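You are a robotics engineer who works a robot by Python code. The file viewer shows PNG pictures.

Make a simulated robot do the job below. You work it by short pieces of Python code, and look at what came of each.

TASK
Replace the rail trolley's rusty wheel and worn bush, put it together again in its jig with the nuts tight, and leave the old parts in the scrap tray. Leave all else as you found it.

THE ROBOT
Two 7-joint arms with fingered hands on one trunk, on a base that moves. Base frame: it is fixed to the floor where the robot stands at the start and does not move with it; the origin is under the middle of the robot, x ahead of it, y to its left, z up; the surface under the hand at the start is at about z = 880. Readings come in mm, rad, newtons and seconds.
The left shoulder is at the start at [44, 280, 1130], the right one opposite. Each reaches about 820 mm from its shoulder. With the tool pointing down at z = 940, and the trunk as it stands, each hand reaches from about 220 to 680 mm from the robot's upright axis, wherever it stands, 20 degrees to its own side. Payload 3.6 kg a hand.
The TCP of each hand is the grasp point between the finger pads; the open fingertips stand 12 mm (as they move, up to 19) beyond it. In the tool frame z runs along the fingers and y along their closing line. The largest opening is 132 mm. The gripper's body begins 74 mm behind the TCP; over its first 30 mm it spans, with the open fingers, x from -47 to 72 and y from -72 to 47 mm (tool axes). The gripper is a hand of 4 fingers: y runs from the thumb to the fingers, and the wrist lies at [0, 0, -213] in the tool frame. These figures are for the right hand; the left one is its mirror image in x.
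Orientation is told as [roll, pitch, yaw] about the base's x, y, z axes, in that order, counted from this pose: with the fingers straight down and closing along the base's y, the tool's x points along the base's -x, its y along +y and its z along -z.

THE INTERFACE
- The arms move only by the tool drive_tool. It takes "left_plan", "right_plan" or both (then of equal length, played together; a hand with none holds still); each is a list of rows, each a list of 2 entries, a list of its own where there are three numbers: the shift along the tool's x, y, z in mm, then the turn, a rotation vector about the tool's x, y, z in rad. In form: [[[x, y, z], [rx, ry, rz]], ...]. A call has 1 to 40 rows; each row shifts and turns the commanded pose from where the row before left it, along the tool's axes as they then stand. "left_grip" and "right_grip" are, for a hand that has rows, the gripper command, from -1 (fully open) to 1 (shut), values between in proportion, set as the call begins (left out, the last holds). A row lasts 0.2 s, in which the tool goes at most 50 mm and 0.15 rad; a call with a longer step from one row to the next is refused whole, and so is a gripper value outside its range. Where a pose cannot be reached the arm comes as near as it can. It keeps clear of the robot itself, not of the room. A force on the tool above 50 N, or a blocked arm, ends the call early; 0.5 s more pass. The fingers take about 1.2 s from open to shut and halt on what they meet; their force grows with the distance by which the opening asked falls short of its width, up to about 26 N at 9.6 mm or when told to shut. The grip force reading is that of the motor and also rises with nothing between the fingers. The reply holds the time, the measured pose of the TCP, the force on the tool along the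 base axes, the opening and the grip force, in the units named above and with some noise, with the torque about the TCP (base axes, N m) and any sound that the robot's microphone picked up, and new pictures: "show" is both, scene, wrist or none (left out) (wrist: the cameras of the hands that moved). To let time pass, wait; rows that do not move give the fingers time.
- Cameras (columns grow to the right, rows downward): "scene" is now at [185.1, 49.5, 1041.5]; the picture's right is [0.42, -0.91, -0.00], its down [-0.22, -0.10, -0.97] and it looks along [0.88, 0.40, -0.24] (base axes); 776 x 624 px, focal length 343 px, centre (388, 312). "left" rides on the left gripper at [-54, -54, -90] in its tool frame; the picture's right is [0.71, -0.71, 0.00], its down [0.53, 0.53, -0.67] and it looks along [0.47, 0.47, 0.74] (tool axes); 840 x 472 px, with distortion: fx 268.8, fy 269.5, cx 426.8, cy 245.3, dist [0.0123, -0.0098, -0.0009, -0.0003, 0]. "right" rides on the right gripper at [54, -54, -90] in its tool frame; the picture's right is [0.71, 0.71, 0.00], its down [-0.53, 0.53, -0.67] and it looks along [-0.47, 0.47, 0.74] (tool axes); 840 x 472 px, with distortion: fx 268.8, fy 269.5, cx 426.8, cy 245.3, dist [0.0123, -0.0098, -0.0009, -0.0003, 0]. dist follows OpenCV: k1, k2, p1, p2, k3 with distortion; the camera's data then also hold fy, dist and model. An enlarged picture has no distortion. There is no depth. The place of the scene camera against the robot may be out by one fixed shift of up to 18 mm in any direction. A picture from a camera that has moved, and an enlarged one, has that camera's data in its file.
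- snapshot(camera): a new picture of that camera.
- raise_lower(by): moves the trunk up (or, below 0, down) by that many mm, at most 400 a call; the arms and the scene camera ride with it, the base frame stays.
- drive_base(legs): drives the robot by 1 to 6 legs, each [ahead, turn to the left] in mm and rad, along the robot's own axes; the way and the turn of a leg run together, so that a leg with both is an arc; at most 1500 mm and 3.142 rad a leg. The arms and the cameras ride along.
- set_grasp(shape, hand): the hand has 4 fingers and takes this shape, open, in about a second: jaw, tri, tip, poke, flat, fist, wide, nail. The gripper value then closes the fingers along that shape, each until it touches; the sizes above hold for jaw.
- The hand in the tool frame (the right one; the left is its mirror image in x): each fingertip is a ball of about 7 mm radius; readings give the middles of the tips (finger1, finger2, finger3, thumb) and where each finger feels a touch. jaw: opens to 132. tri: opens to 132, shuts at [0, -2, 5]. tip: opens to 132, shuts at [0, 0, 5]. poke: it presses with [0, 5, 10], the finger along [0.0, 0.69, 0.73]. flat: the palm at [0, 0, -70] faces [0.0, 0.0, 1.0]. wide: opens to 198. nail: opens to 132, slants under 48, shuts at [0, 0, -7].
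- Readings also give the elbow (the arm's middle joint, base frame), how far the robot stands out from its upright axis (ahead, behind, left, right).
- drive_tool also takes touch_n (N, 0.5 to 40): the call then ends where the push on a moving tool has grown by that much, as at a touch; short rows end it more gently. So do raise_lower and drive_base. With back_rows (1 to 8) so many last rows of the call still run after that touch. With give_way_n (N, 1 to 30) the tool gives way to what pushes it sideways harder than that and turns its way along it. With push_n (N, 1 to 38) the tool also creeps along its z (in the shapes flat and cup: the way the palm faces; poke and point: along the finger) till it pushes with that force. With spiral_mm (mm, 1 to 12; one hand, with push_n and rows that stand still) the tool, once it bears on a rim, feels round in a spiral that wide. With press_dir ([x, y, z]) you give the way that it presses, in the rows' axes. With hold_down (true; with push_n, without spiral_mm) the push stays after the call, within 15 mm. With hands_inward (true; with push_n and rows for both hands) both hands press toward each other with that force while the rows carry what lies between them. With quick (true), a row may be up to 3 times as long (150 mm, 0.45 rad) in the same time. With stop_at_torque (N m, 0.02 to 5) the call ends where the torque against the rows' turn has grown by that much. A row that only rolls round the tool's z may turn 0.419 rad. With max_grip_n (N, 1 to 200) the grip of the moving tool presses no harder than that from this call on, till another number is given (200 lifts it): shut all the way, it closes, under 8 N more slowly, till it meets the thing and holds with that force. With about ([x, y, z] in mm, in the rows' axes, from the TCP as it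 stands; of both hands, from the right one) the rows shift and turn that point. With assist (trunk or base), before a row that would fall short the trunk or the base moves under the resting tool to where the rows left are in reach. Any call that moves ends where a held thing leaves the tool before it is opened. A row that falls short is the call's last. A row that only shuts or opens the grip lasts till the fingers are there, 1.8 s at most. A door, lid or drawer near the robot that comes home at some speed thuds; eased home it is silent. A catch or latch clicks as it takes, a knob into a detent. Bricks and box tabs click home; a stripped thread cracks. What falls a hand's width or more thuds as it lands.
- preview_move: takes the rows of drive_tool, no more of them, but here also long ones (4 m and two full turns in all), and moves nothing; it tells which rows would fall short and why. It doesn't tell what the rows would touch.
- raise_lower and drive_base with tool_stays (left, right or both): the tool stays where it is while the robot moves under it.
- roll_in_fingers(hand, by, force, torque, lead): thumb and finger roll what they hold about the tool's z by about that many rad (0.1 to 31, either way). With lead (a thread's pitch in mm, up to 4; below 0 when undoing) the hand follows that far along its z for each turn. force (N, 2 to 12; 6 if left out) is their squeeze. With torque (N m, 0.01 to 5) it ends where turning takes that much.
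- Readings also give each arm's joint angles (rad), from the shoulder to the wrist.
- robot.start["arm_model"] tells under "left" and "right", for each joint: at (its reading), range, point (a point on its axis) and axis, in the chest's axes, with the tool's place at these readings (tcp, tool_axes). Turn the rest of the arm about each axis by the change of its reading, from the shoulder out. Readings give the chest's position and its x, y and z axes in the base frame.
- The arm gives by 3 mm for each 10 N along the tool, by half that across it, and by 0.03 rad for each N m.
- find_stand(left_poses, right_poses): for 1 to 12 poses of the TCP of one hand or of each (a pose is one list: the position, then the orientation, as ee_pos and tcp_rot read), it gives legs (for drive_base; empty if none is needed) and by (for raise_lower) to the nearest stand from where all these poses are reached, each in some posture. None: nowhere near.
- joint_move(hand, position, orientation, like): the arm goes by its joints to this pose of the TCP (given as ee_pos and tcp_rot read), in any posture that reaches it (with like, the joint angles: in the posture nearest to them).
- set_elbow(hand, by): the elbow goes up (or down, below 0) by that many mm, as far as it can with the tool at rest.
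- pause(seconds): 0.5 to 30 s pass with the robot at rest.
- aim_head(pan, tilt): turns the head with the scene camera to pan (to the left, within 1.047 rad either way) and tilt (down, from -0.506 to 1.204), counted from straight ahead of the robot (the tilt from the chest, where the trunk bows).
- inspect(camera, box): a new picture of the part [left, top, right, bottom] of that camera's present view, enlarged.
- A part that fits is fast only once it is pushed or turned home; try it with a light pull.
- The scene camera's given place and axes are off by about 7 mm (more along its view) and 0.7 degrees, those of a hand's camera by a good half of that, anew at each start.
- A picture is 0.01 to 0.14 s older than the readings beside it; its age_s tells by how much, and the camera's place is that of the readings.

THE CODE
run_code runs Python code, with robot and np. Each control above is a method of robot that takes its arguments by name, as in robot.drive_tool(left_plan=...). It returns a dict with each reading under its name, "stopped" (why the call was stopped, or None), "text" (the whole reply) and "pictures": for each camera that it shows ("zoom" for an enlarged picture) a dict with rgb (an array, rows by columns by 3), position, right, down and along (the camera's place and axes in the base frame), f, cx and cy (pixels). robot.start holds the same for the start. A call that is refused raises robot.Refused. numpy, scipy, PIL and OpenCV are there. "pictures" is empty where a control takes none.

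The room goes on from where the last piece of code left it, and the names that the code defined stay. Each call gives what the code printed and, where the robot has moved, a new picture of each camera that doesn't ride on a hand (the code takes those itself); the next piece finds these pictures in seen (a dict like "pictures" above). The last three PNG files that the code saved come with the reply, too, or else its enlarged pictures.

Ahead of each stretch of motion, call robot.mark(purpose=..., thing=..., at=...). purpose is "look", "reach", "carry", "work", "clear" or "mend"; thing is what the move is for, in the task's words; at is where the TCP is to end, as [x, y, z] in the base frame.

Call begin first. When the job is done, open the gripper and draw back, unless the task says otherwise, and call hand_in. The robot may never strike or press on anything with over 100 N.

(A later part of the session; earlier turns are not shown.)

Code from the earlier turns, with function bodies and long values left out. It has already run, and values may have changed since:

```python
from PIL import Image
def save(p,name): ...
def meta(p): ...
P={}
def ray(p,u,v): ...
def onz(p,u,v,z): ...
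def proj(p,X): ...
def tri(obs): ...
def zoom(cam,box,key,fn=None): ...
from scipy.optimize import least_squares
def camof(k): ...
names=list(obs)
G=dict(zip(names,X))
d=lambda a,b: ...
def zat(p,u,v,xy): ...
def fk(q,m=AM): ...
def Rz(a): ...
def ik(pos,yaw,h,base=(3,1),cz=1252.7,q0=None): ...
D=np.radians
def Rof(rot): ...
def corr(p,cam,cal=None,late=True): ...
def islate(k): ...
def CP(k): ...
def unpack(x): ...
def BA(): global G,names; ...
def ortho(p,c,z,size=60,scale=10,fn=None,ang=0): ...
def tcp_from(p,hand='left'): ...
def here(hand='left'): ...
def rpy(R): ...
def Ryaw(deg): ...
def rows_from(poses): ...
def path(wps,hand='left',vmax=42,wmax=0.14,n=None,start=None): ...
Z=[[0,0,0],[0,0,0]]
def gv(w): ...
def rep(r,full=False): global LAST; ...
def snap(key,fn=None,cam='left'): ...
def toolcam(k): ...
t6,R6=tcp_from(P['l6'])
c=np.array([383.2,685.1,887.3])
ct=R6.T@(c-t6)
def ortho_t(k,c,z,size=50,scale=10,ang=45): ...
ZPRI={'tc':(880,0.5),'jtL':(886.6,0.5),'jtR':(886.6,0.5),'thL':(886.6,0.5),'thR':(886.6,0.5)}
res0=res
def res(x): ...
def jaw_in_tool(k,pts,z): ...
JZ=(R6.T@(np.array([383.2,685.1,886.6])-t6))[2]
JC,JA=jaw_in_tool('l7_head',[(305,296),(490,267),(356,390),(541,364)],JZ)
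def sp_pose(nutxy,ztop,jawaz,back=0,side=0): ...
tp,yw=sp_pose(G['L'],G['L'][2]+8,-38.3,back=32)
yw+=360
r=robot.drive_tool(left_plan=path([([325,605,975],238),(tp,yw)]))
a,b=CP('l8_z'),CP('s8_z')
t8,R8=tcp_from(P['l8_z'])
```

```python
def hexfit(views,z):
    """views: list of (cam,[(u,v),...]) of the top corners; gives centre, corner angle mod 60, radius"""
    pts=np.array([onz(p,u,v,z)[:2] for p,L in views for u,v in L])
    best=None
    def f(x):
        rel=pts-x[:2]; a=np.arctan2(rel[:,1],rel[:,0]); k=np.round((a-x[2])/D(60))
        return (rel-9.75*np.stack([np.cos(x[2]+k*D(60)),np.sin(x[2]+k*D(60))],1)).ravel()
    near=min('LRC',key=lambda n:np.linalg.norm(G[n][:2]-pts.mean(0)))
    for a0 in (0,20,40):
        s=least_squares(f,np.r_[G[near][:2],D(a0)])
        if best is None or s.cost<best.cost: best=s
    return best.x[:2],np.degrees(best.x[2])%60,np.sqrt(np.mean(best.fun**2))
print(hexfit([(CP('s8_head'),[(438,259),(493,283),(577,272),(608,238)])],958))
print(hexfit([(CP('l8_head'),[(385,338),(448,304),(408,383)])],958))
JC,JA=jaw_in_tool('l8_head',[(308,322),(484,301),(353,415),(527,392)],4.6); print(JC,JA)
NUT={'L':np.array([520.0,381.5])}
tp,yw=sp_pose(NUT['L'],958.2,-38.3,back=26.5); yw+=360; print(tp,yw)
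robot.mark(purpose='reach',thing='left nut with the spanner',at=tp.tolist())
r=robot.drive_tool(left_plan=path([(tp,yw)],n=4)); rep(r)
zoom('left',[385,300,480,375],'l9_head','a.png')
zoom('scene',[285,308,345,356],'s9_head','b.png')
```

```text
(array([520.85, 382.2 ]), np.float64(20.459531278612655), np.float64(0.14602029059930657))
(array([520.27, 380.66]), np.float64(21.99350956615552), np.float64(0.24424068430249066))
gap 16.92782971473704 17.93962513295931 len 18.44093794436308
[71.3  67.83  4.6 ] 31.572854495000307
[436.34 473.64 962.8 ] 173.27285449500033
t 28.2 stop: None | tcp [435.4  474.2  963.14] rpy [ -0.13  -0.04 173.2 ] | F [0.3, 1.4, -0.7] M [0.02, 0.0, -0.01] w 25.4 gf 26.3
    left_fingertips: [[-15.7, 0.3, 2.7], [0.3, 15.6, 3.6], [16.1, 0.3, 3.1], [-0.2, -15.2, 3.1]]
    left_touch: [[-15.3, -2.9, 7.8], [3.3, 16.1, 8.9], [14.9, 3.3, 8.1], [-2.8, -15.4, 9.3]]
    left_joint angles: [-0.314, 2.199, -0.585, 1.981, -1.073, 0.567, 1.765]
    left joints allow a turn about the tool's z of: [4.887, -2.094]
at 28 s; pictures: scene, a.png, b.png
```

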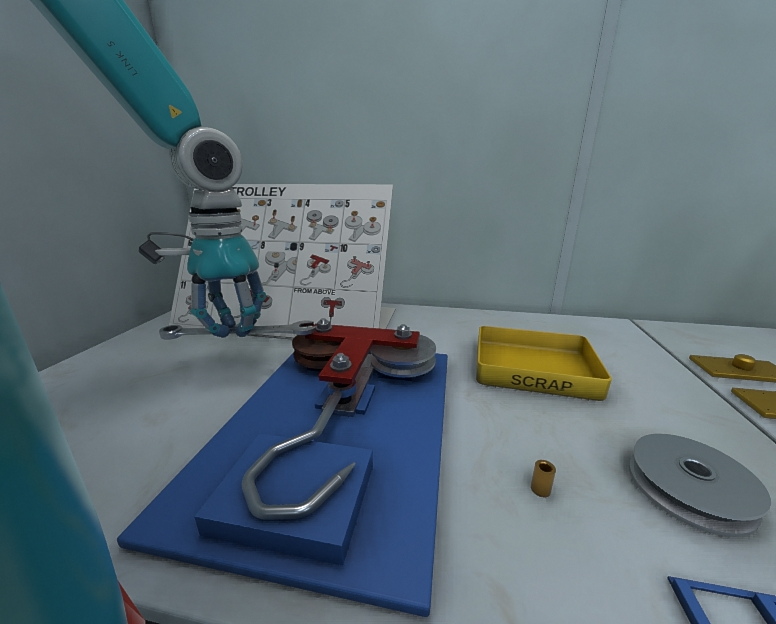

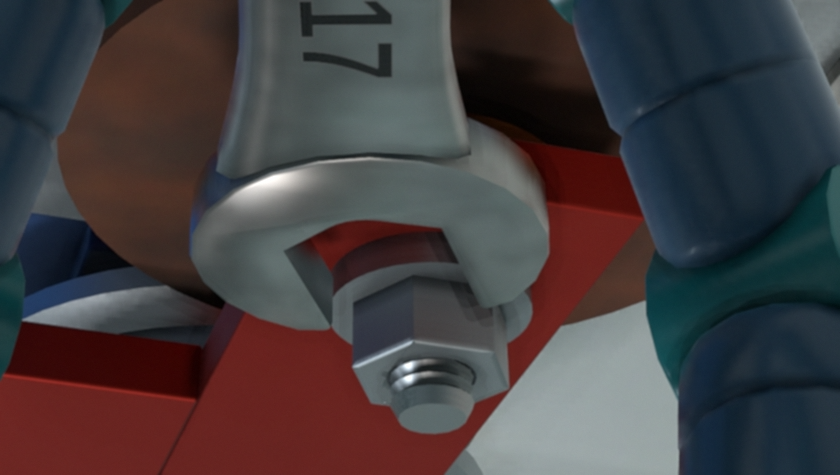

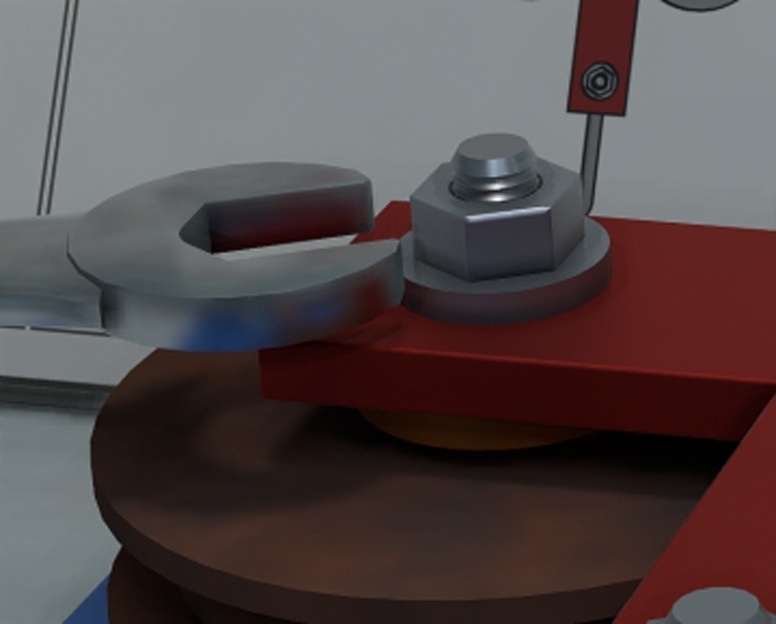

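```python
a,b=CP('l9_head'),CP('s9_head')
for n,(p1,p2) in dict(tipL=((481,307),(371,181)),thL=((443,229),(207,204)),tipR=((330,330),(398,241)),n1=((414,338),(411,196)),n2=((354,366),(466,219)),n3=((372,403),(550,208)),stud=((434,418),(494,146))).items():
    X,e=tri([(a,*p1),(b,*p2)]); print(n,X,e)
def jaw_world(p,pts,z):
    a=[onz(p,u,v,z) for u,v in pts]
    m0=(a[0]+a[1])/2; m1=(a[2]+a[3])/2; dv=(m1-m0)/np.linalg.norm(m1-m0)
    print('gap',np.linalg.norm(a[0]-a[1]),np.linalg.norm(a[2]-a[3]),'len',np.linalg.norm(m1-m0))
    return m0+4.9*dv,np.degrees(np.arctan2(dv[1],dv[0]))
jc,ja=jaw_world(a,[(286,250),(443,229),(330,330),(481,307)],958.5); print(jc,ja)
nc,na,e=hexfit([(a,[(354,366),(414,338),(492,350),(509,388),(372,403)])],958); print(nc,na,e)
u=np.array([np.cos(D(na-60)),np.sin(D(na-60))]); print('ahead',(nc-jc[:2])@u,'left',(nc-jc[:2])@[-u[1],u[0]])
Image.fromarray(ortho(a,(jc[:2]+nc)/2,958.2,70,12,None,D(na-60))).save('a.png')
```

```text
tipL [514.91 396.29 957.51] [0.1, 0.1]
thL [499.99 407.38 957.7 ] [0.2, 0.2]
tipR [504.07 381.73 957.64] [0.3, 0.3]
n1 [512.19 387.41 958.61] [0.0, 0.0]
n2 [510.81 377.7  958.61] [0.1, 0.1]
n3 [518.19 371.67 958.74] [0.2, 0.2]
stud [519.98 381.32 963.53] [0.2, 0.2]
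gap 17.504510454682563 18.09976205809047 len 18.275979130886437
[497.98 398.28 958.5 ] -37.27661583824771
[520.93 380.01] 21.491211313728606 0.21046351721245488
ahead 29.335978424962963 left -0.0070741764954281045
at 28 s; pictures: a.png
```

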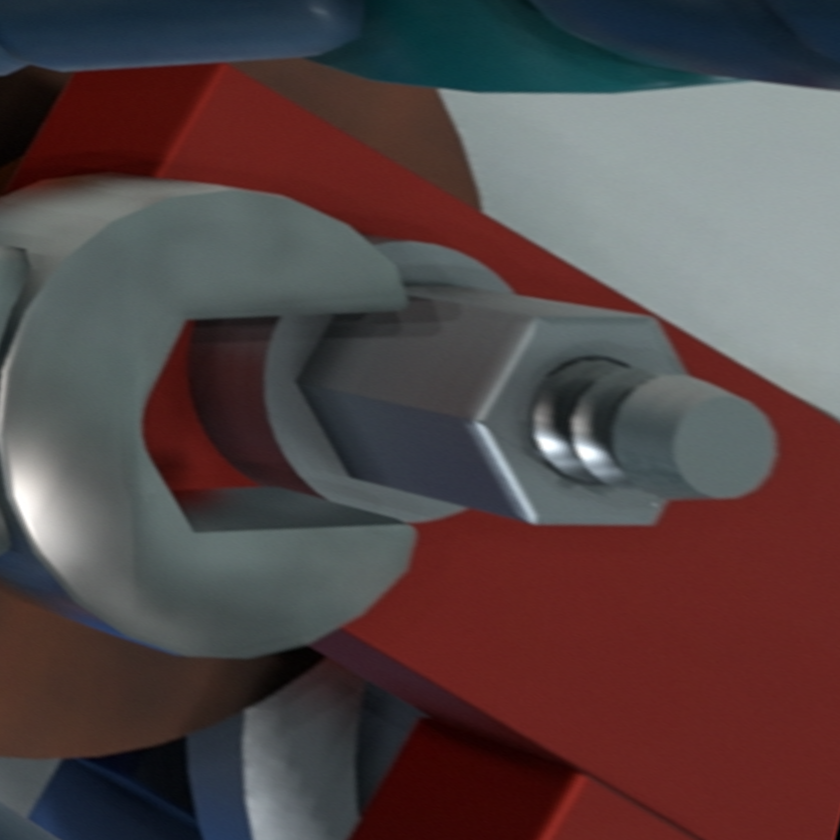

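```python
t9,R9=tcp_from(P['l9_head'])
jc,ja=jaw_world(a,[(286,250),(443,229),(330,330),(481,307)],957.6)
JC=R9.T@(jc-t9); JA=180-(ja-np.degrees(rpy(R9)[2]))%360; print(JC,JA)
nc,na,e=hexfit([(a,[(354,366),(414,338),(492,350),(509,388),(372,403)])],958.65); print(nc,na,e)
NUT['L']=nc; ZN=958.65
def sp_state(n,jawaz):
    t,R=here(); c=t+R@JC; dv=R@[np.cos(D(JA)),np.sin(D(JA)),0]; a_=D(jawaz); rel=c[:2]-NUT[n]
    print('   jaw back %.2f side %.2f ztop %.2f az %.2f'%(-rel@[np.cos(a_),np.sin(a_)],rel@[-np.sin(a_),np.cos(a_)],c[2],np.degrees(np.arctan2(dv[1],dv[0]))))
AZ=na-60
def wp(n,az,back,z=None,side=0):
    tp,yw=sp_pose(NUT[n],z or ZN+0.2,az,back,side); y0=np.degrees(rpy(here()[1])[2])
    return tp,yw+360*np.round((y0-yw)/360)
r=robot.drive_tool(left_plan=path([wp('L',AZ,20.5)],n=3),touch_n=4); rep(r); sp_state('L',AZ)
```

```text
gap 17.67099988715907 18.271913065730043 len 18.449806179710848
[72.27 69.15  5.34] 30.481613113992893
[520.05 381.07] 21.491211654845664 0.17700119019798982
t 29.2 stop: None | tcp [441.31 471.75 964.65] rpy [  0.36   0.11 172.15] | F [0.6, -0.5, -0.9] M [0.02, 0.02, -0.01] w 25.4 gf 25.7
    left_fingertips: [[-15.7, 0.3, 2.7], [0.3, 15.6, 3.6], [16.1, 0.3, 3.1], [-0.2, -15.2, 3.1]]
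    left_touch: [[-15.0, -3.2, 8.3], [3.2, 16.1, 8.7], [15.2, 2.3, 9.1], [-2.4, -14.5, 9.3]]
    left_joint angles: [-0.309, 2.182, -0.562, 1.96, -1.073, 0.593, 1.744]
    left joints allow a turn about the tool's z of: [4.712, -2.094]
   jaw back 20.62 side -0.73 ztop 959.88 az -38.34
at 29 s; pictures: scene
```

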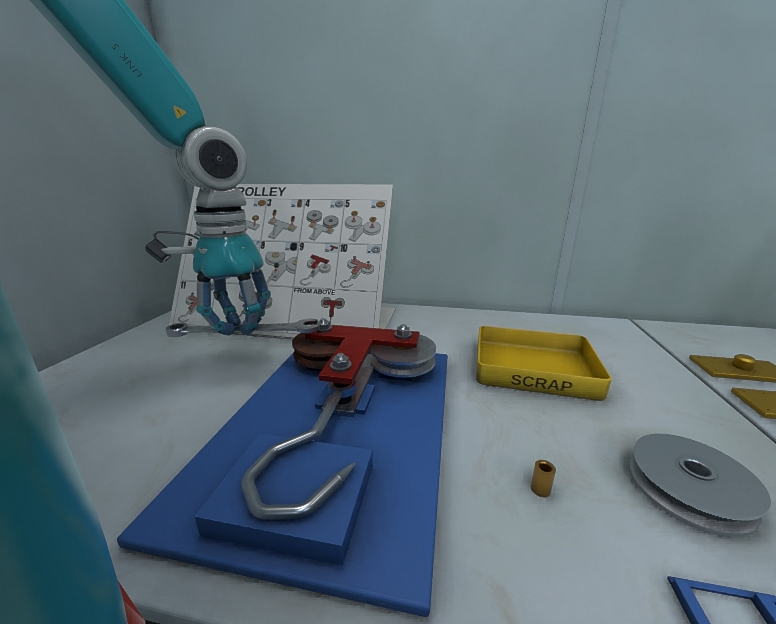

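```python
r=robot.drive_tool(left_plan=path([wp('L',AZ,19.5,z=959.3),wp('L',AZ,14,z=959.2),wp('L',AZ,0.3,z=959)],vmax=2.5),touch_n=5); rep(r); sp_state('L',AZ)
zoom('left',[385,300,480,375],'l10_head','a.png')
zoom('scene',[290,308,350,356],'s10_head','b.png')
```

```text
t 31.7 stop: None | tcp [457.29 461.34 964.74] rpy [ -0.21  -0.28 171.55] | F [-1.0, 0.0, -1.3] M [0.06, 0.01, -0.07] w 25.4 gf 25.5
    left_fingertips: [[-15.7, 0.3, 2.7], [0.3, 15.6, 3.6], [16.1, 0.3, 3.1], [-0.2, -15.2, 3.1]]
    left_touch: [[-15.2, -2.2, 7.6], [2.4, 16.3, 9.0], [15.7, 3.3, 8.7], [-3.1, -14.7, 8.6]]
    left_joint angles: [-0.368, 2.122, -0.412, 1.923, -1.159, 0.693, 1.827]
    left joints allow a turn about the tool's z of: [4.887, -1.92]
   jaw back 1.94 side 0.09 ztop 958.80 az -38.94
at 32 s; pictures: scene, a.png, b.png
```

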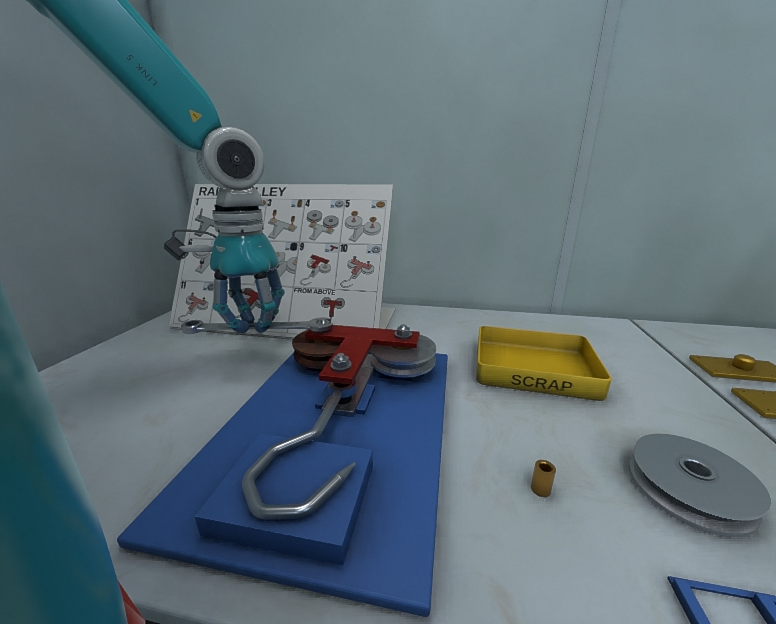

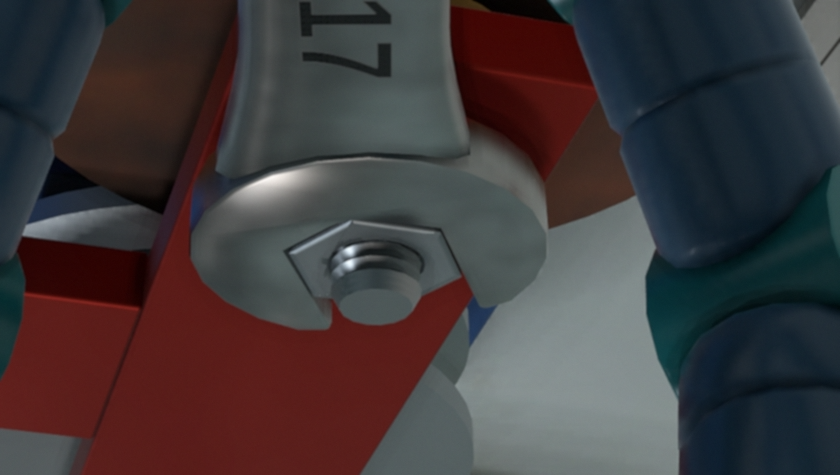

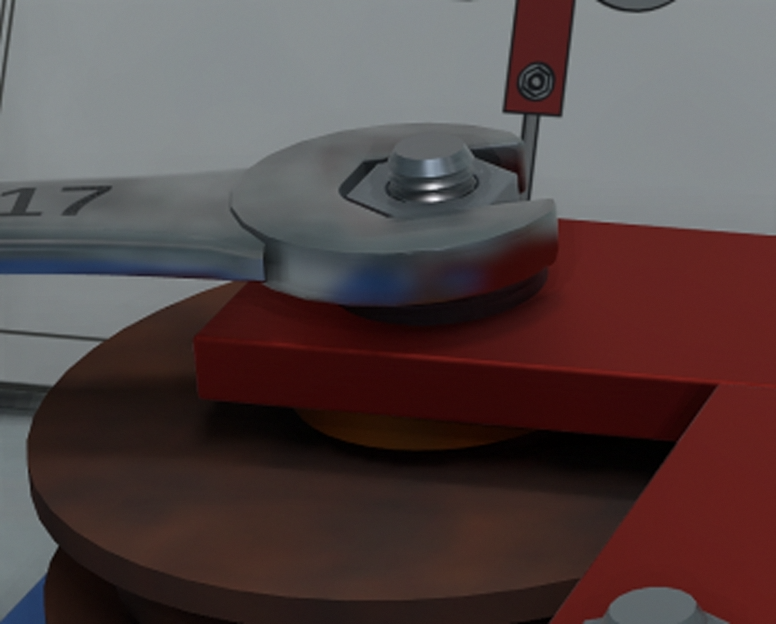

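```python
def nut_torque(r,n):
    t,R=here(); F=np.array(r.get('left_mean force') or r['left_force']); M=np.array(r['left_moment']); rel=t[:2]-NUT[n]
    return M[2]+(rel[0]*F[1]-rel[1]*F[0])/1000,F
def turn(n,deg,rows=1,push=0,still=0,**kw):
    t,R=here(); ab=R.T@(np.r_[NUT[n],ZN]-t); ab[2]=JC[2]
    sh=np.array([np.cos(D(JA)),np.sin(D(JA)),0])*push/rows
    w=np.ones(rows)
    if rows>3: w[0]=w[-1]=0.5
    w=w/w.sum()
    r=robot.drive_tool(left_plan=[[sh.tolist(),[0,0,-D(deg)*float(k)]] for k in w]+[Z]*still,about=ab.tolist(),**kw)
    T,F=nut_torque(r,n); t,R=here()
    print('yaw %.2f torque on hand about nut %.2f'%(np.degrees(rpy(R)[2]),T),'F',F,'Mz',r['left_moment'][2],'w',r['left_grip_width'],r['stopped'],[l for l in r['text'].split('\n') if 'sound' in l or 'heard' in l])
    return r,T
robot.mark(purpose='work',thing='loosen the left nut with the spanner',at=[445,449,964])
r,T=turn('L',3,2,push=1.2)
for i in range(3):
    r,T=turn('L',3,2)
    if abs(T)>2.0: break
rep(r)
zoom('left',[375,290,490,380],'l11_head','a.png')
zoom('scene',[290,308,350,356],'s11_head','b.png')
```

```text
yaw 174.77 torque on hand about nut -0.07 F [-2.5  3.1  0. ] Mz -0.06 w 25.4 None []
yaw 177.52 torque on hand about nut 0.00 F [-3.5  2.4  0.1] Mz -0.08 w 25.4 None []
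yaw -179.47 torque on hand about nut -0.02 F [-3.7  1.8 -1.8] Mz -0.14 w 25.4 None []
yaw -176.20 torque on hand about nut -0.10 F [-1.9  2.6 -1.5] Mz -0.02 w 25.4 None []
t 34.7 stop: None | tcp [442.8  446.13 965.17] rpy [  -0.43   -0.46 -176.2 ] | F [-1.9, 2.6, -1.5] M [0.08, 0.06, -0.02] w 25.4 gf 25.8
    left_fingertips: [[-15.7, 0.3, 2.7], [0.3, 15.6, 3.6], [16.1, 0.3, 3.1], [-0.2, -15.2, 3.1]]
    left_touch: [[-15.0, -3.3, 8.1], [3.0, 15.7, 9.1], [15.1, 3.1, 9.3], [-2.6, -14.8, 9.2]]
    left_joint angles: [-0.405, 2.19, -0.414, 2.007, -1.161, 0.616, 2.1]
    left joints allow a turn about the tool's z of: [5.061, -1.571]
at 35 s; pictures: scene, a.png, b.png
```

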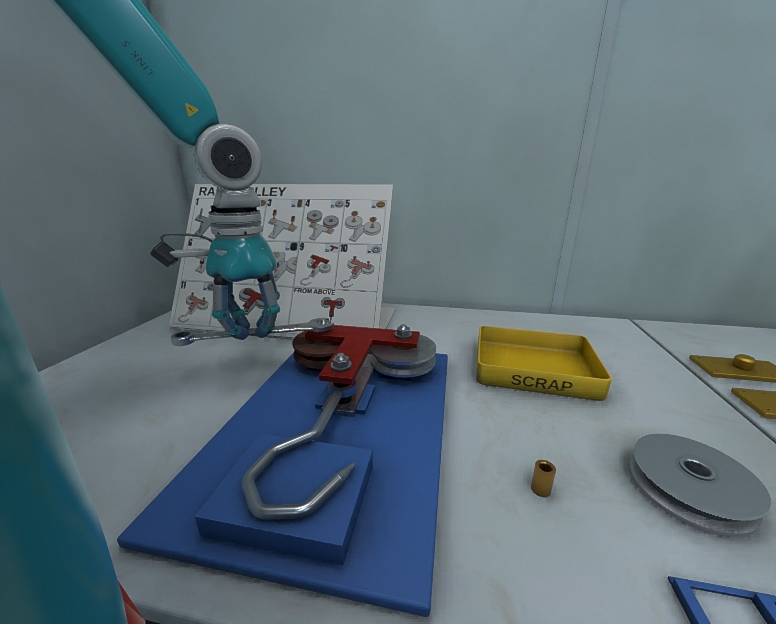

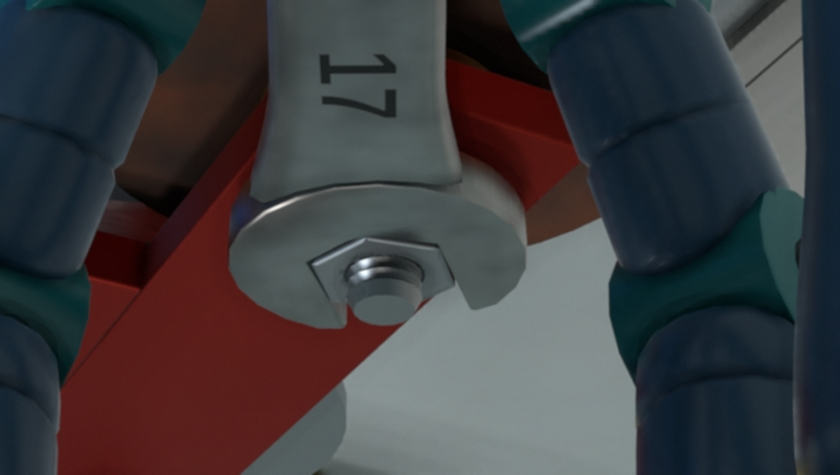

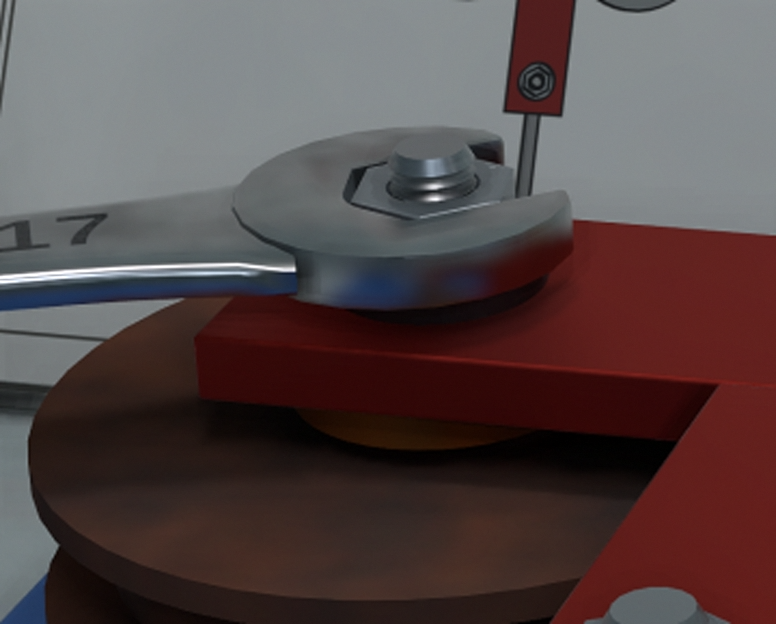

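```python
r,T=turn('L',15,6,push=-0.6,still=3,touch_n=3)
rep(r)
zoom('scene',[290,308,350,356],'s12_head','b.png')
zoom('left',[375,290,490,380],'l12_head','a.png')
```

```text
yaw -172.53 torque on hand about nut -0.06 F [-2.3  0.9 -1.7] Mz -0.13 w 25.4 stopped in row 3 (left hand): the force on the tool changed by as much as was asked; the commanded pose now lies on the row's line, as far along as the tool got []
t 35.9 stop: stopped in row 3 (left hand): the force on the tool changed by as much as was asked; the commanded pose now lies on the row's line, as far along as the tool got | tcp [439.33 441.03 965.09] rpy [  -0.5    -0.14 -172.53] | F [-2.3, 0.9, -1.7] M [0.0, 0.0, -0.13] w 25.4 gf 26.2
    left_fingertips: [[-15.7, 0.3, 2.7], [0.3, 15.6, 3.6], [16.1, 0.3, 3.1], [-0.2, -15.2, 3.1]]
    left_touch: [[-15.2, -3.3, 8.1], [2.8, 16.1, 8.5], [14.9, 3.4, 9.5], [-2.9, -14.8, 9.0]]
    left_joint angles: [-0.422, 2.21, -0.408, 2.03, -1.168, 0.586, 2.185]
    left joints allow a turn about the tool's z of: [5.236, -1.571]
    stopped in row 3 (left hand): the force on the tool changed by as much as was asked; the commanded pose now lies on the row's line, as far along as the tool got
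at 36 s; pictures: scene, b.png, a.png
```

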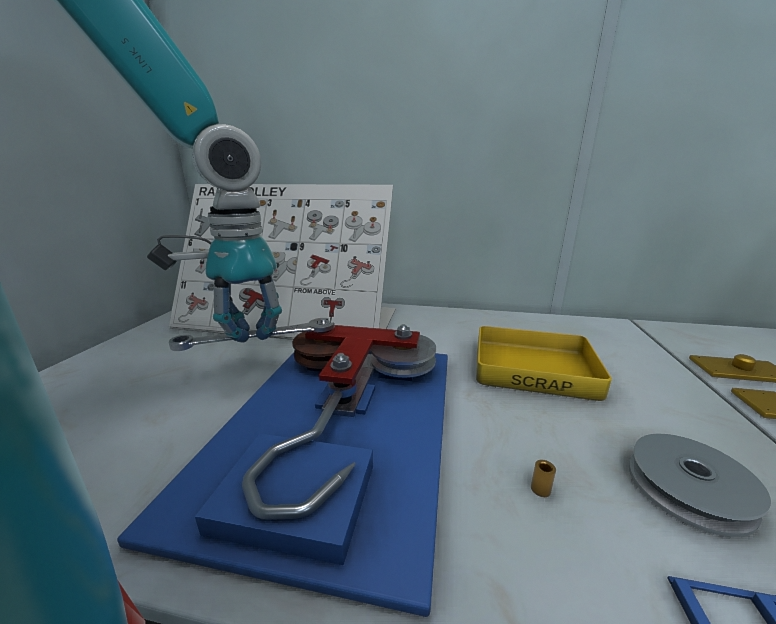

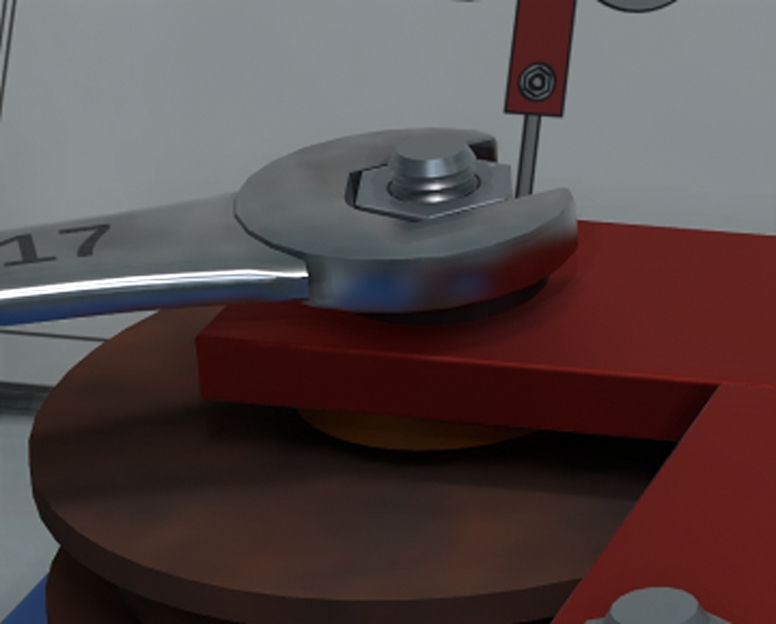

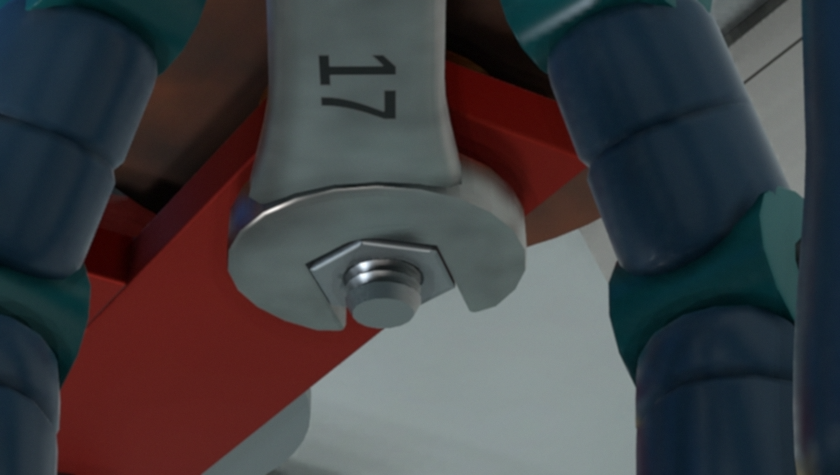

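```python
r,T=turn('L',25,10,still=0,touch_n=6)
rep(r)
zoom('scene',[290,308,350,356],'s13_head','b.png')
zoom('left',[375,290,490,380],'l13_head','a.png')
```

```text
yaw -146.95 torque on hand about nut -0.06 F [-3.9  1.  -2. ] Mz -0.04 w 25.4 None []
t 38.2 stop: None | tcp [421.63 400.81 964.82] rpy [  -0.28    0.19 -146.95] | F [-3.9, 1.0, -2.0] M [0.03, 0.02, -0.04] w 25.4 gf 25.8
    left_fingertips: [[-15.7, 0.3, 2.7], [0.3, 15.6, 3.6], [16.1, 0.3, 3.1], [-0.2, -15.2, 3.1]]
    left_touch: [[-14.2, -4.1, 8.0], [2.9, 15.8, 8.6], [15.1, 2.2, 8.7], [-4.0, -15.8, 9.1]]
    left_joint angles: [-0.592, 2.377, -0.295, 2.152, -1.155, 0.417, 2.775]
    left joints allow a turn about the tool's z of: [5.934, -0.524]
at 38 s; pictures: scene, b.png, a.png
```

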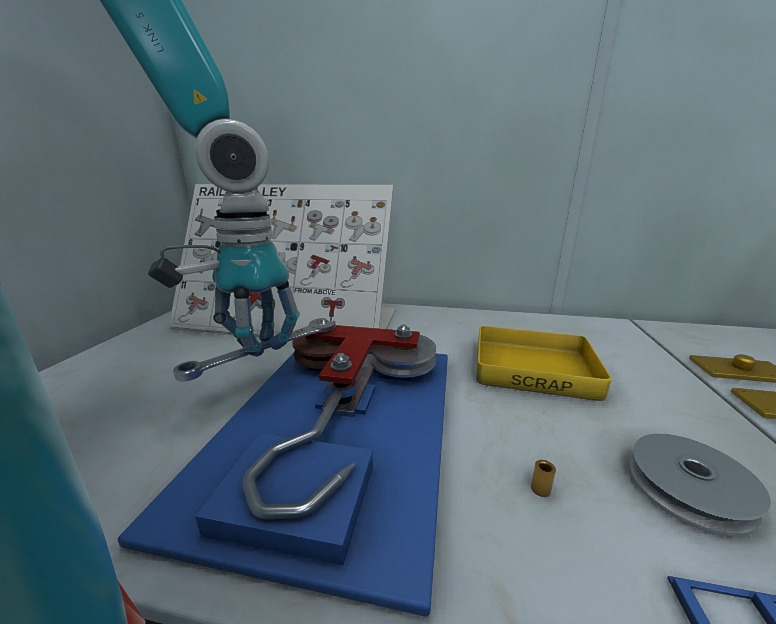

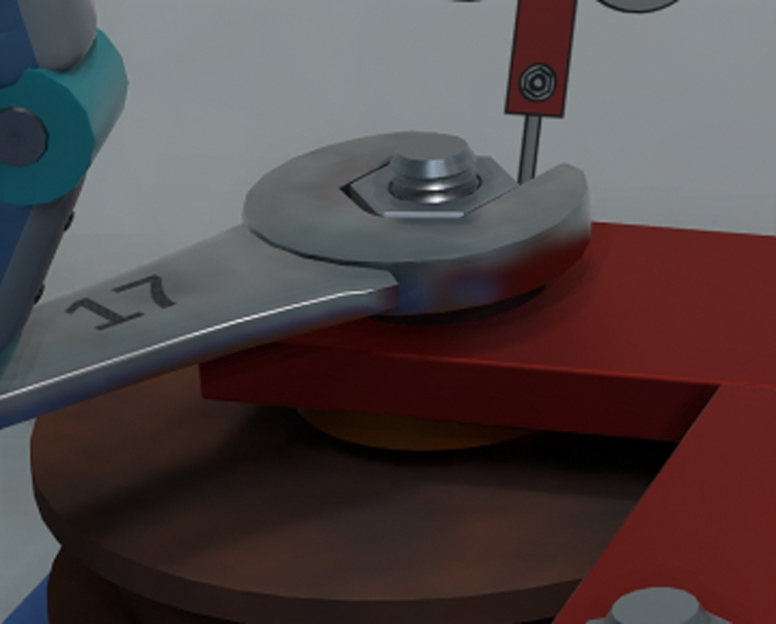

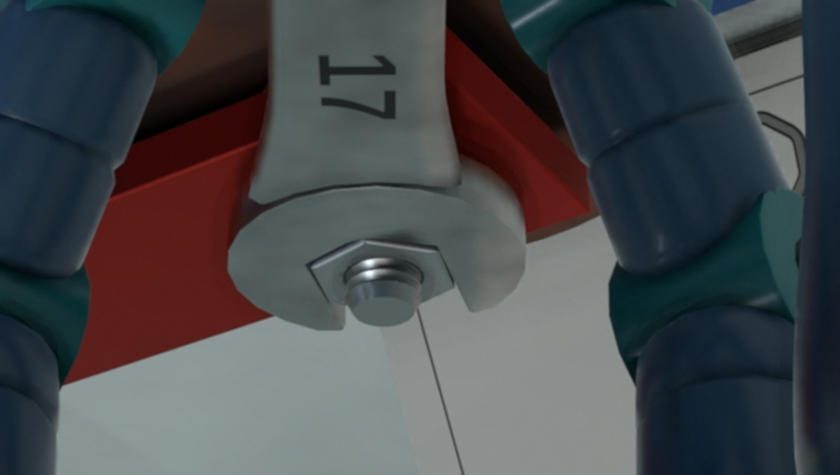

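```python
dL=np.r_[NUT['L'],0]-np.r_[G['L'][:2],0]; print(dL)
NUT['C']=G['C'][:2]+dL[:2]; NUT['R']=G['R'][:2]+dL[:2]; print(NUT)
t,R=here(); y0=np.degrees(rpy(R)[2])%360
jd=R@[np.cos(D(JA)),np.sin(D(JA)),0]
w1=(t-22*jd+[0,0,6],y0)
tp,yw=sp_pose(NUT['C'],ZN+0.6,-37.5,27); print(tp,yw%360)
pl=path([w1,(tp+[5,12,12],yw%360+6),(tp,yw%360)],vmax=30); print(len(pl)); print(robot.preview_move(left_plan=pl)['text'])
tp2,yw2=sp_pose(NUT['C'],ZN+0.6,82.5,27); print(tp2,yw2)
```

```text
[-0.67 -1.05  0.  ]
{'L': array([520.05, 381.07]), 'C': array([448.47, 288.95]), 'R': array([564.43, 269.19])}
[363.77 382.85 964.59] 172.9816131139929
8
every row is in reach
left fingertips at the last pose, as now bent (base frame): [[349.0, 384.0, 961.0], [363.0, 366.0, 960.0], [381.0, 380.0, 960.0], [367.0, 397.0, 961.0]]
[409.49 168.65 964.59] -67.01838688600711
at 38 s; pictures: scene
```

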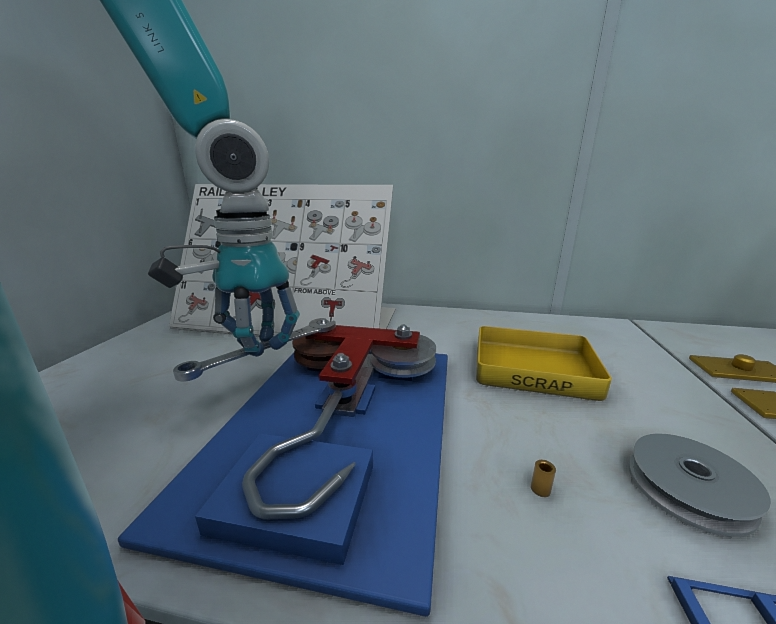

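```python
def off_rows(back=24,up=4):
    dv=np.array([np.cos(D(JA)),np.sin(D(JA)),0]); t,R=here()
    rows=[[(-dv*back*k+[0,0,-up*k]).tolist(),[0,0,0]] for k in (0.2,0.35,0.45)]
    return rows,(t+R@(-dv*back+[0,0,-up]),R)
rows,st=off_rows()
robot.mark(purpose='reach',thing='middle nut with the spanner',at=tp.tolist())
r=robot.drive_tool(left_plan=rows+path([(tp+[5,8,10],yw%360+5),(tp,yw%360)],vmax=25,wmax=0.12,start=st)); rep(r); sp_state('C',-37.5)
zoom('left',[385,300,480,375],'l14_head','a.png')
zoom('scene',[295,340,365,396],'s14_head','b.png')
```

```text
t 40.8 stop: None | tcp [364.63 381.41 964.16] rpy [ -0.     0.17 173.14] | F [0.3, 0.1, -1.0] M [0.03, 0.0, 0.01] w 25.4 gf 26.1
    left_fingertips: [[-15.7, 0.3, 2.7], [0.3, 15.6, 3.6], [16.1, 0.3, 3.1], [-0.2, -15.2, 3.1]]
    left_touch: [[-15.3, -3.8, 7.9], [2.5, 16.4, 9.5], [15.5, 3.6, 8.7], [-2.4, -14.6, 8.5]]
    left_joint angles: [-0.367, 2.318, -0.497, 2.389, -1.607, 0.438, 2.494]
    left joints allow a turn about the tool's z of: [5.411, -0.524]
   jaw back 25.36 side -0.33 ztop 959.03 az -37.34
at 41 s; pictures: scene, a.png, b.png
```

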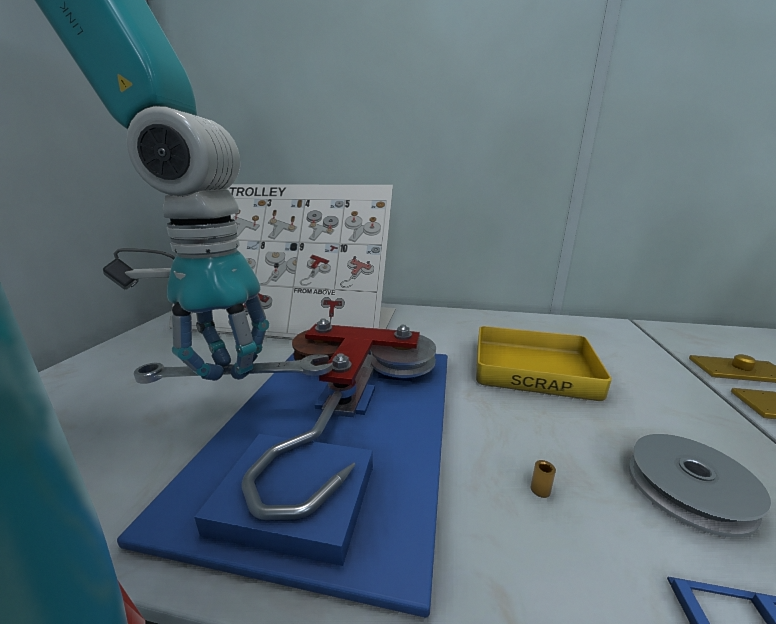

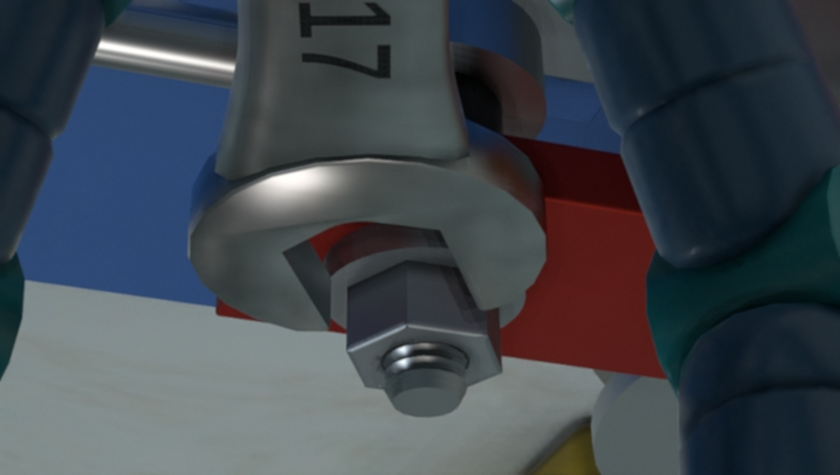

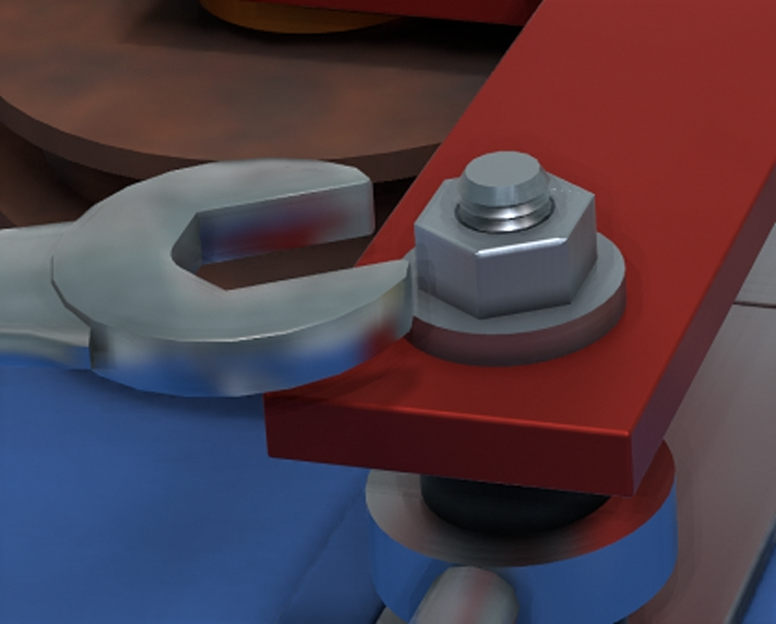

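```python
a,b=CP('l14_head'),CP('s14_head'); XX={}
for n,(p1,p2) in dict(tipL=((479,310),(370,181)),thL=((440,231),(197,213)),tipR=((328,331),(403,260)),thR=((283,252),(225,290)),n1=((407,323),(415,221)),n2=((347,348),(476,252)),n3=((365,386),(565,239)),stud=((425,402),(504,167))).items():
    X,e=tri([(a,*p1),(b,*p2)]); print(n,X,e); XX[n]=X
zj=np.mean([XX[n][2] for n in ['tipL','thL','tipR','thR']]); zn=np.mean([XX[n][2] for n in ['n1','n2','n3']])
t9,R9=tcp_from(P['l14_head'])
jc,ja=jaw_world(a,[(283,252),(440,231),(328,331),(479,310)],zj)
JC=R9.T@(jc-t9); JA=180-(ja-np.degrees(rpy(R9)[2]))%360; print(JC,JA)
nc,na,e=hexfit([(a,[(347,348),(407,323),(485,334),(502,371),(365,386)])],zn); print(nc,na,e,zn)
print(hexfit([(b,[(415,221),(476,252),(565,239),(595,194),(446,180)])],zn))
NUT['C']=nc; AZ=na-60; sp_state('C',AZ)
```

```text
tipL [443.25 304.09 960.1 ] [0.1, 0.1]
thL [428.33 315.12 960.14] [0.0, 0.0]
tipR [432.33 289.88 960.21] [0.0, 0.0]
thR [417.79 301.21 960.22] [0.1, 0.1]
n1 [440.04 295.12 959.24] [0.3, 0.3]
n2 [438.59 285.55 959.07] [0.3, 0.3]
n3 [445.92 279.42 959.16] [0.1, 0.1]
stud [447.66 288.85 964.1 ] [0.2, 0.2]
gap 17.490247188328087 17.97077766749681 len 18.455674605131637
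[70.88 68.17  4.21] 30.31273733119167
[447.21 289.3 ] 20.860253990996494 0.14058569366493195 959.1572201154098
(array([447.91, 289.1 ]), np.float64(20.153391527159695), np.float64(0.16081218773783165))
   jaw back 25.84 side -0.46 ztop 960.16 az -37.17
at 41 s; pictures: none, as the robot has not moved
```

```python
AZ=-39.2
r=robot.drive_tool(left_plan=path([wp('C',AZ,20,z=959.6),wp('C',AZ,14,z=959.6),wp('C',AZ,0.3,z=959.5)],vmax=3),touch_n=6); rep(r); sp_state('C',AZ)
zoom('left',[385,300,480,375],'l15_head','a.png')
zoom('scene',[305,340,375,396],'s15_head','b.png')
```

```text
t 43.6 stop: None | tcp [387.03 368.6  963.15] rpy [ -0.04  -0.12 171.11] | F [-2.1, -0.1, -0.9] M [-0.04, 0.02, -0.17] w 25.4 gf 26.0
    left_fingertips: [[-15.7, 0.3, 2.7], [0.3, 15.6, 3.6], [16.1, 0.3, 3.1], [-0.2, -15.2, 3.1]]
    left_touch: [[-13.7, -3.1, 7.8], [3.0, 16.1, 8.8], [15.0, 3.3, 9.1], [-2.9, -15.2, 8.9]]
    left_joint angles: [-0.429, 2.232, -0.321, 2.325, -1.553, 0.574, 2.436]
    left joints allow a turn about the tool's z of: [5.411, -0.698]
   jaw back 1.17 side 0.33 ztop 958.75 az -39.20
at 44 s; pictures: scene, a.png, b.png
```

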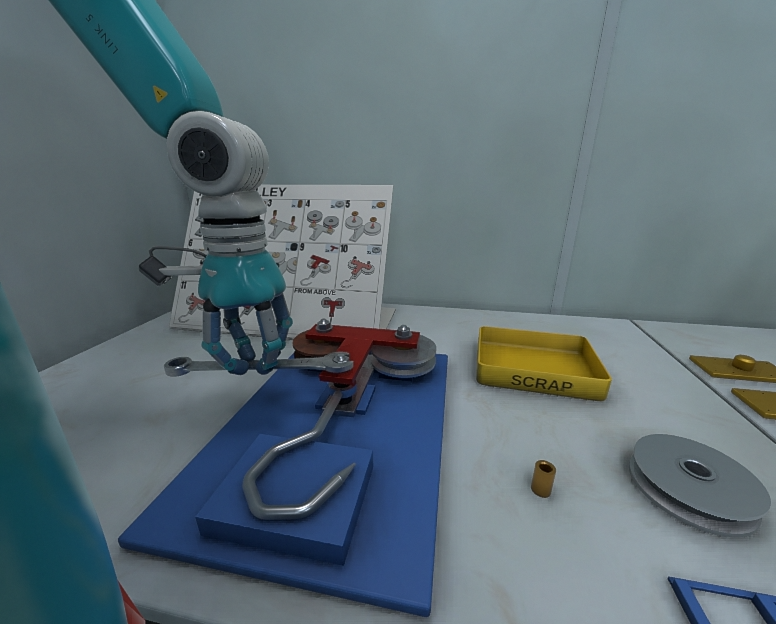

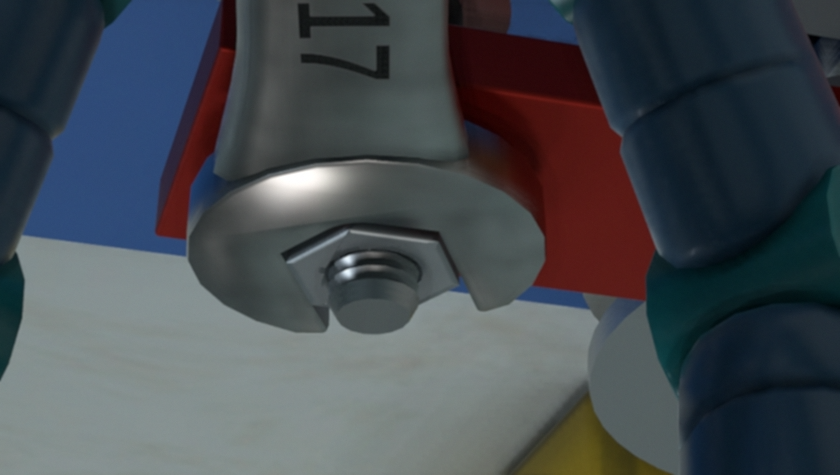

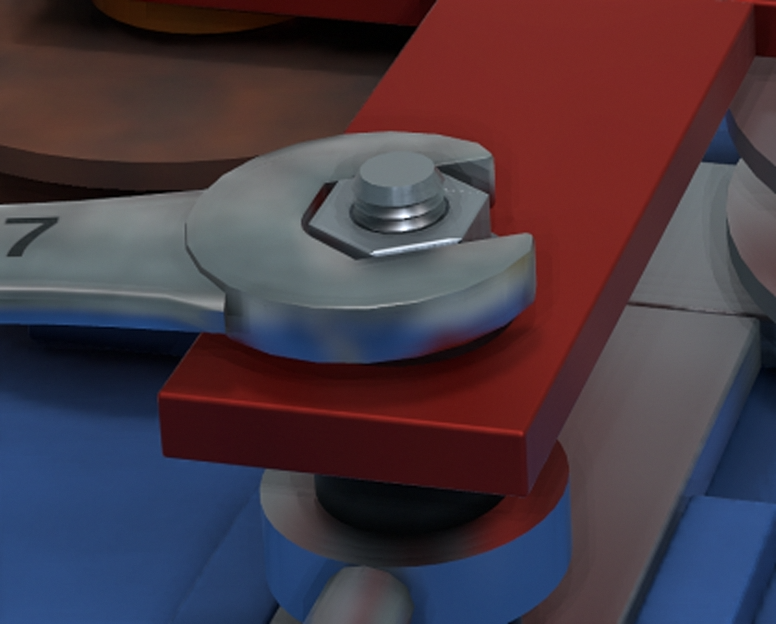

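```python
robot.mark(purpose='work',thing='loosen the middle nut with the spanner',at=[362,340,963])
for i in range(9):
    r,T=turn('C',0.9,1,push=0.3 if i==0 else 0)
    if abs(T)>2.5: break
zoom('scene',[305,340,375,396],'s16_head','b.png')
```

```text
yaw 171.78 torque on hand about nut -0.08 F [-2.2  1.7 -0.7] Mz -0.15 w 25.4 None []
yaw 172.52 torque on hand about nut -0.04 F [-3.6  2.4 -0.8] Mz -0.17 w 25.4 None []
yaw 173.82 torque on hand about nut -0.11 F [-2.7  0.7 -2.5] Mz -0.27 w 25.4 None []
yaw 174.31 torque on hand about nut -0.07 F [-2.7  1.  -2.2] Mz -0.21 w 25.4 None []
yaw 175.30 torque on hand about nut -0.12 F [-2.9  1.4 -1.8] Mz -0.24 w 25.4 None []
yaw 176.22 torque on hand about nut -0.08 F [-3.3  2.3 -0.1] Mz -0.17 w 25.4 None []
yaw 177.42 torque on hand about nut 0.05 F [-3.6  2.2  0. ] Mz -0.06 w 25.4 None []
yaw 178.32 torque on hand about nut -0.06 F [-3.1  1.7 -1. ] Mz -0.17 w 25.4 None []
yaw 178.98 torque on hand about nut -0.11 F [-3.   2.  -0.6] Mz -0.18 w 25.4 None []
at 49 s; pictures: scene, b.png
```

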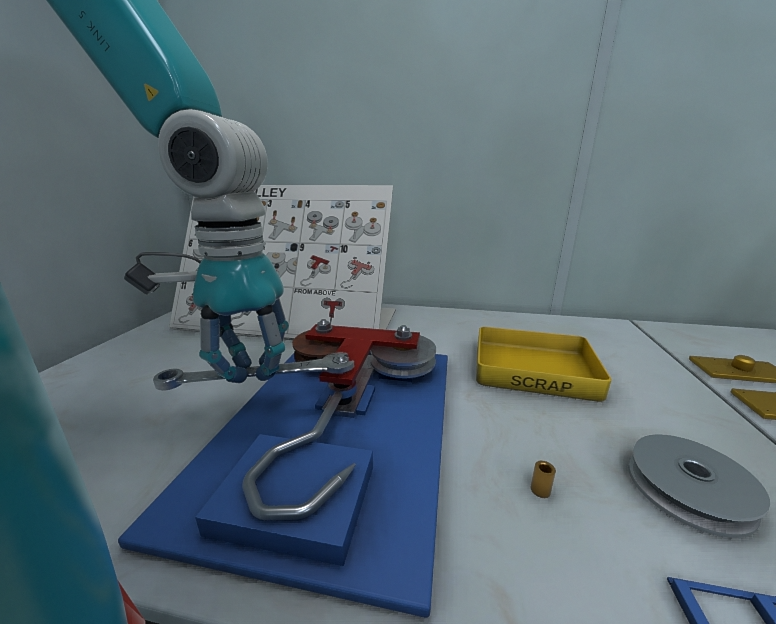

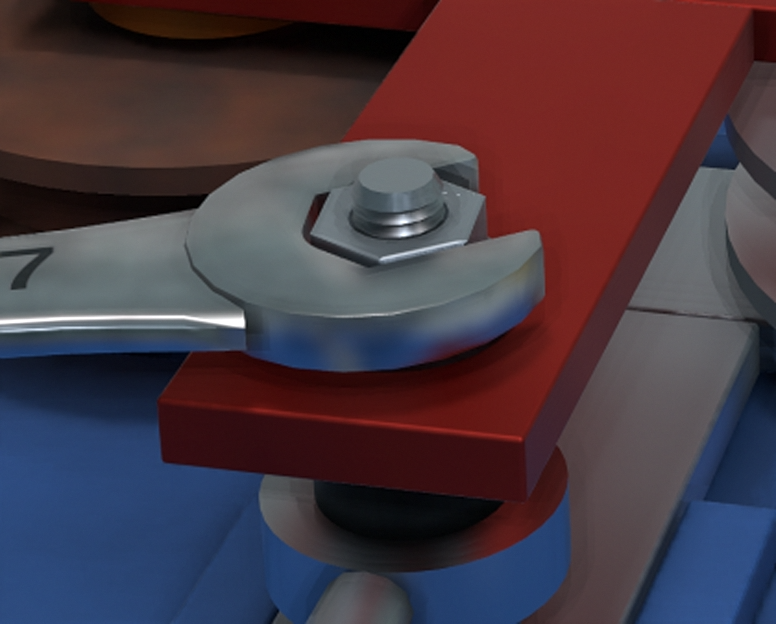

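```python
rows,st=off_rows(24,5)
BACK=np.array([299.6,633.1])
robot.mark(purpose='carry',thing='spanner back to its place',at=[BACK[0],BACK[1],893])
r=robot.drive_tool(left_plan=rows+path([([318,520,975],220),([BACK[0],BACK[1]-4,925],253),([BACK[0],BACK[1],898],254.1)],start=st)); rep(r)
r=robot.drive_tool(left_plan=path([([BACK[0],BACK[1],889],254.1)],n=6),touch_n=2.5); rep(r)
snap('l17','a.png')
```

```text
t 52.5 stop: None | tcp [299.15 632.05 897.3 ] rpy [   0.02   -0.03 -105.59] | F [-0.3, 0.0, -1.4] M [-0.01, 0.02, 0.04] w 25.4 gf 25.9
    left_fingertips: [[-15.7, 0.3, 2.7], [0.3, 15.6, 3.6], [16.1, 0.3, 3.1], [-0.2, -15.2, 3.1]]
    left_touch: [[-13.7, -2.6, 8.3], [3.6, 14.8, 8.4], [14.4, 3.0, 9.0], [-2.5, -15.6, 9.4]]
    left_joint angles: [0.326, 2.073, -1.778, 1.773, -0.407, 0.314, 2.061]
    left joints allow a turn about the tool's z of: [5.585, -1.92]
t 54.0 stop: stopped in row 5 (left hand): the force on the tool changed by as much as was asked; the commanded pose now lies on the row's line, as far along as the tool got | tcp [298.51 631.58 892.56] rpy [  -0.06   -0.09 -105.6 ] | F [-0.7, 0.3, 1.2] M [-0.07, 0.12, 0.02] w 25.4 gf 25.8
    left_fingertips: [[-15.7, 0.3, 2.7], [0.3, 15.6, 3.6], [16.1, 0.3, 3.1], [-0.2, -15.2, 3.1]]
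    left_touch: [[-14.1, -3.3, 7.3], [3.3, 16.4, 9.3], [15.6, 3.1, 9.6], [-3.2, -15.1, 8.8]]
    left_joint angles: [0.326, 2.059, -1.78, 1.765, -0.4, 0.312, 2.056]
    left joints allow a turn about the tool's z of: [5.411, -1.92]
    stopped in row 5 (left hand): the force on the tool changed by as much as was asked; the commanded pose now lies on the row's line, as far along as the tool got
at 54 s; pictures: scene, a.png
```

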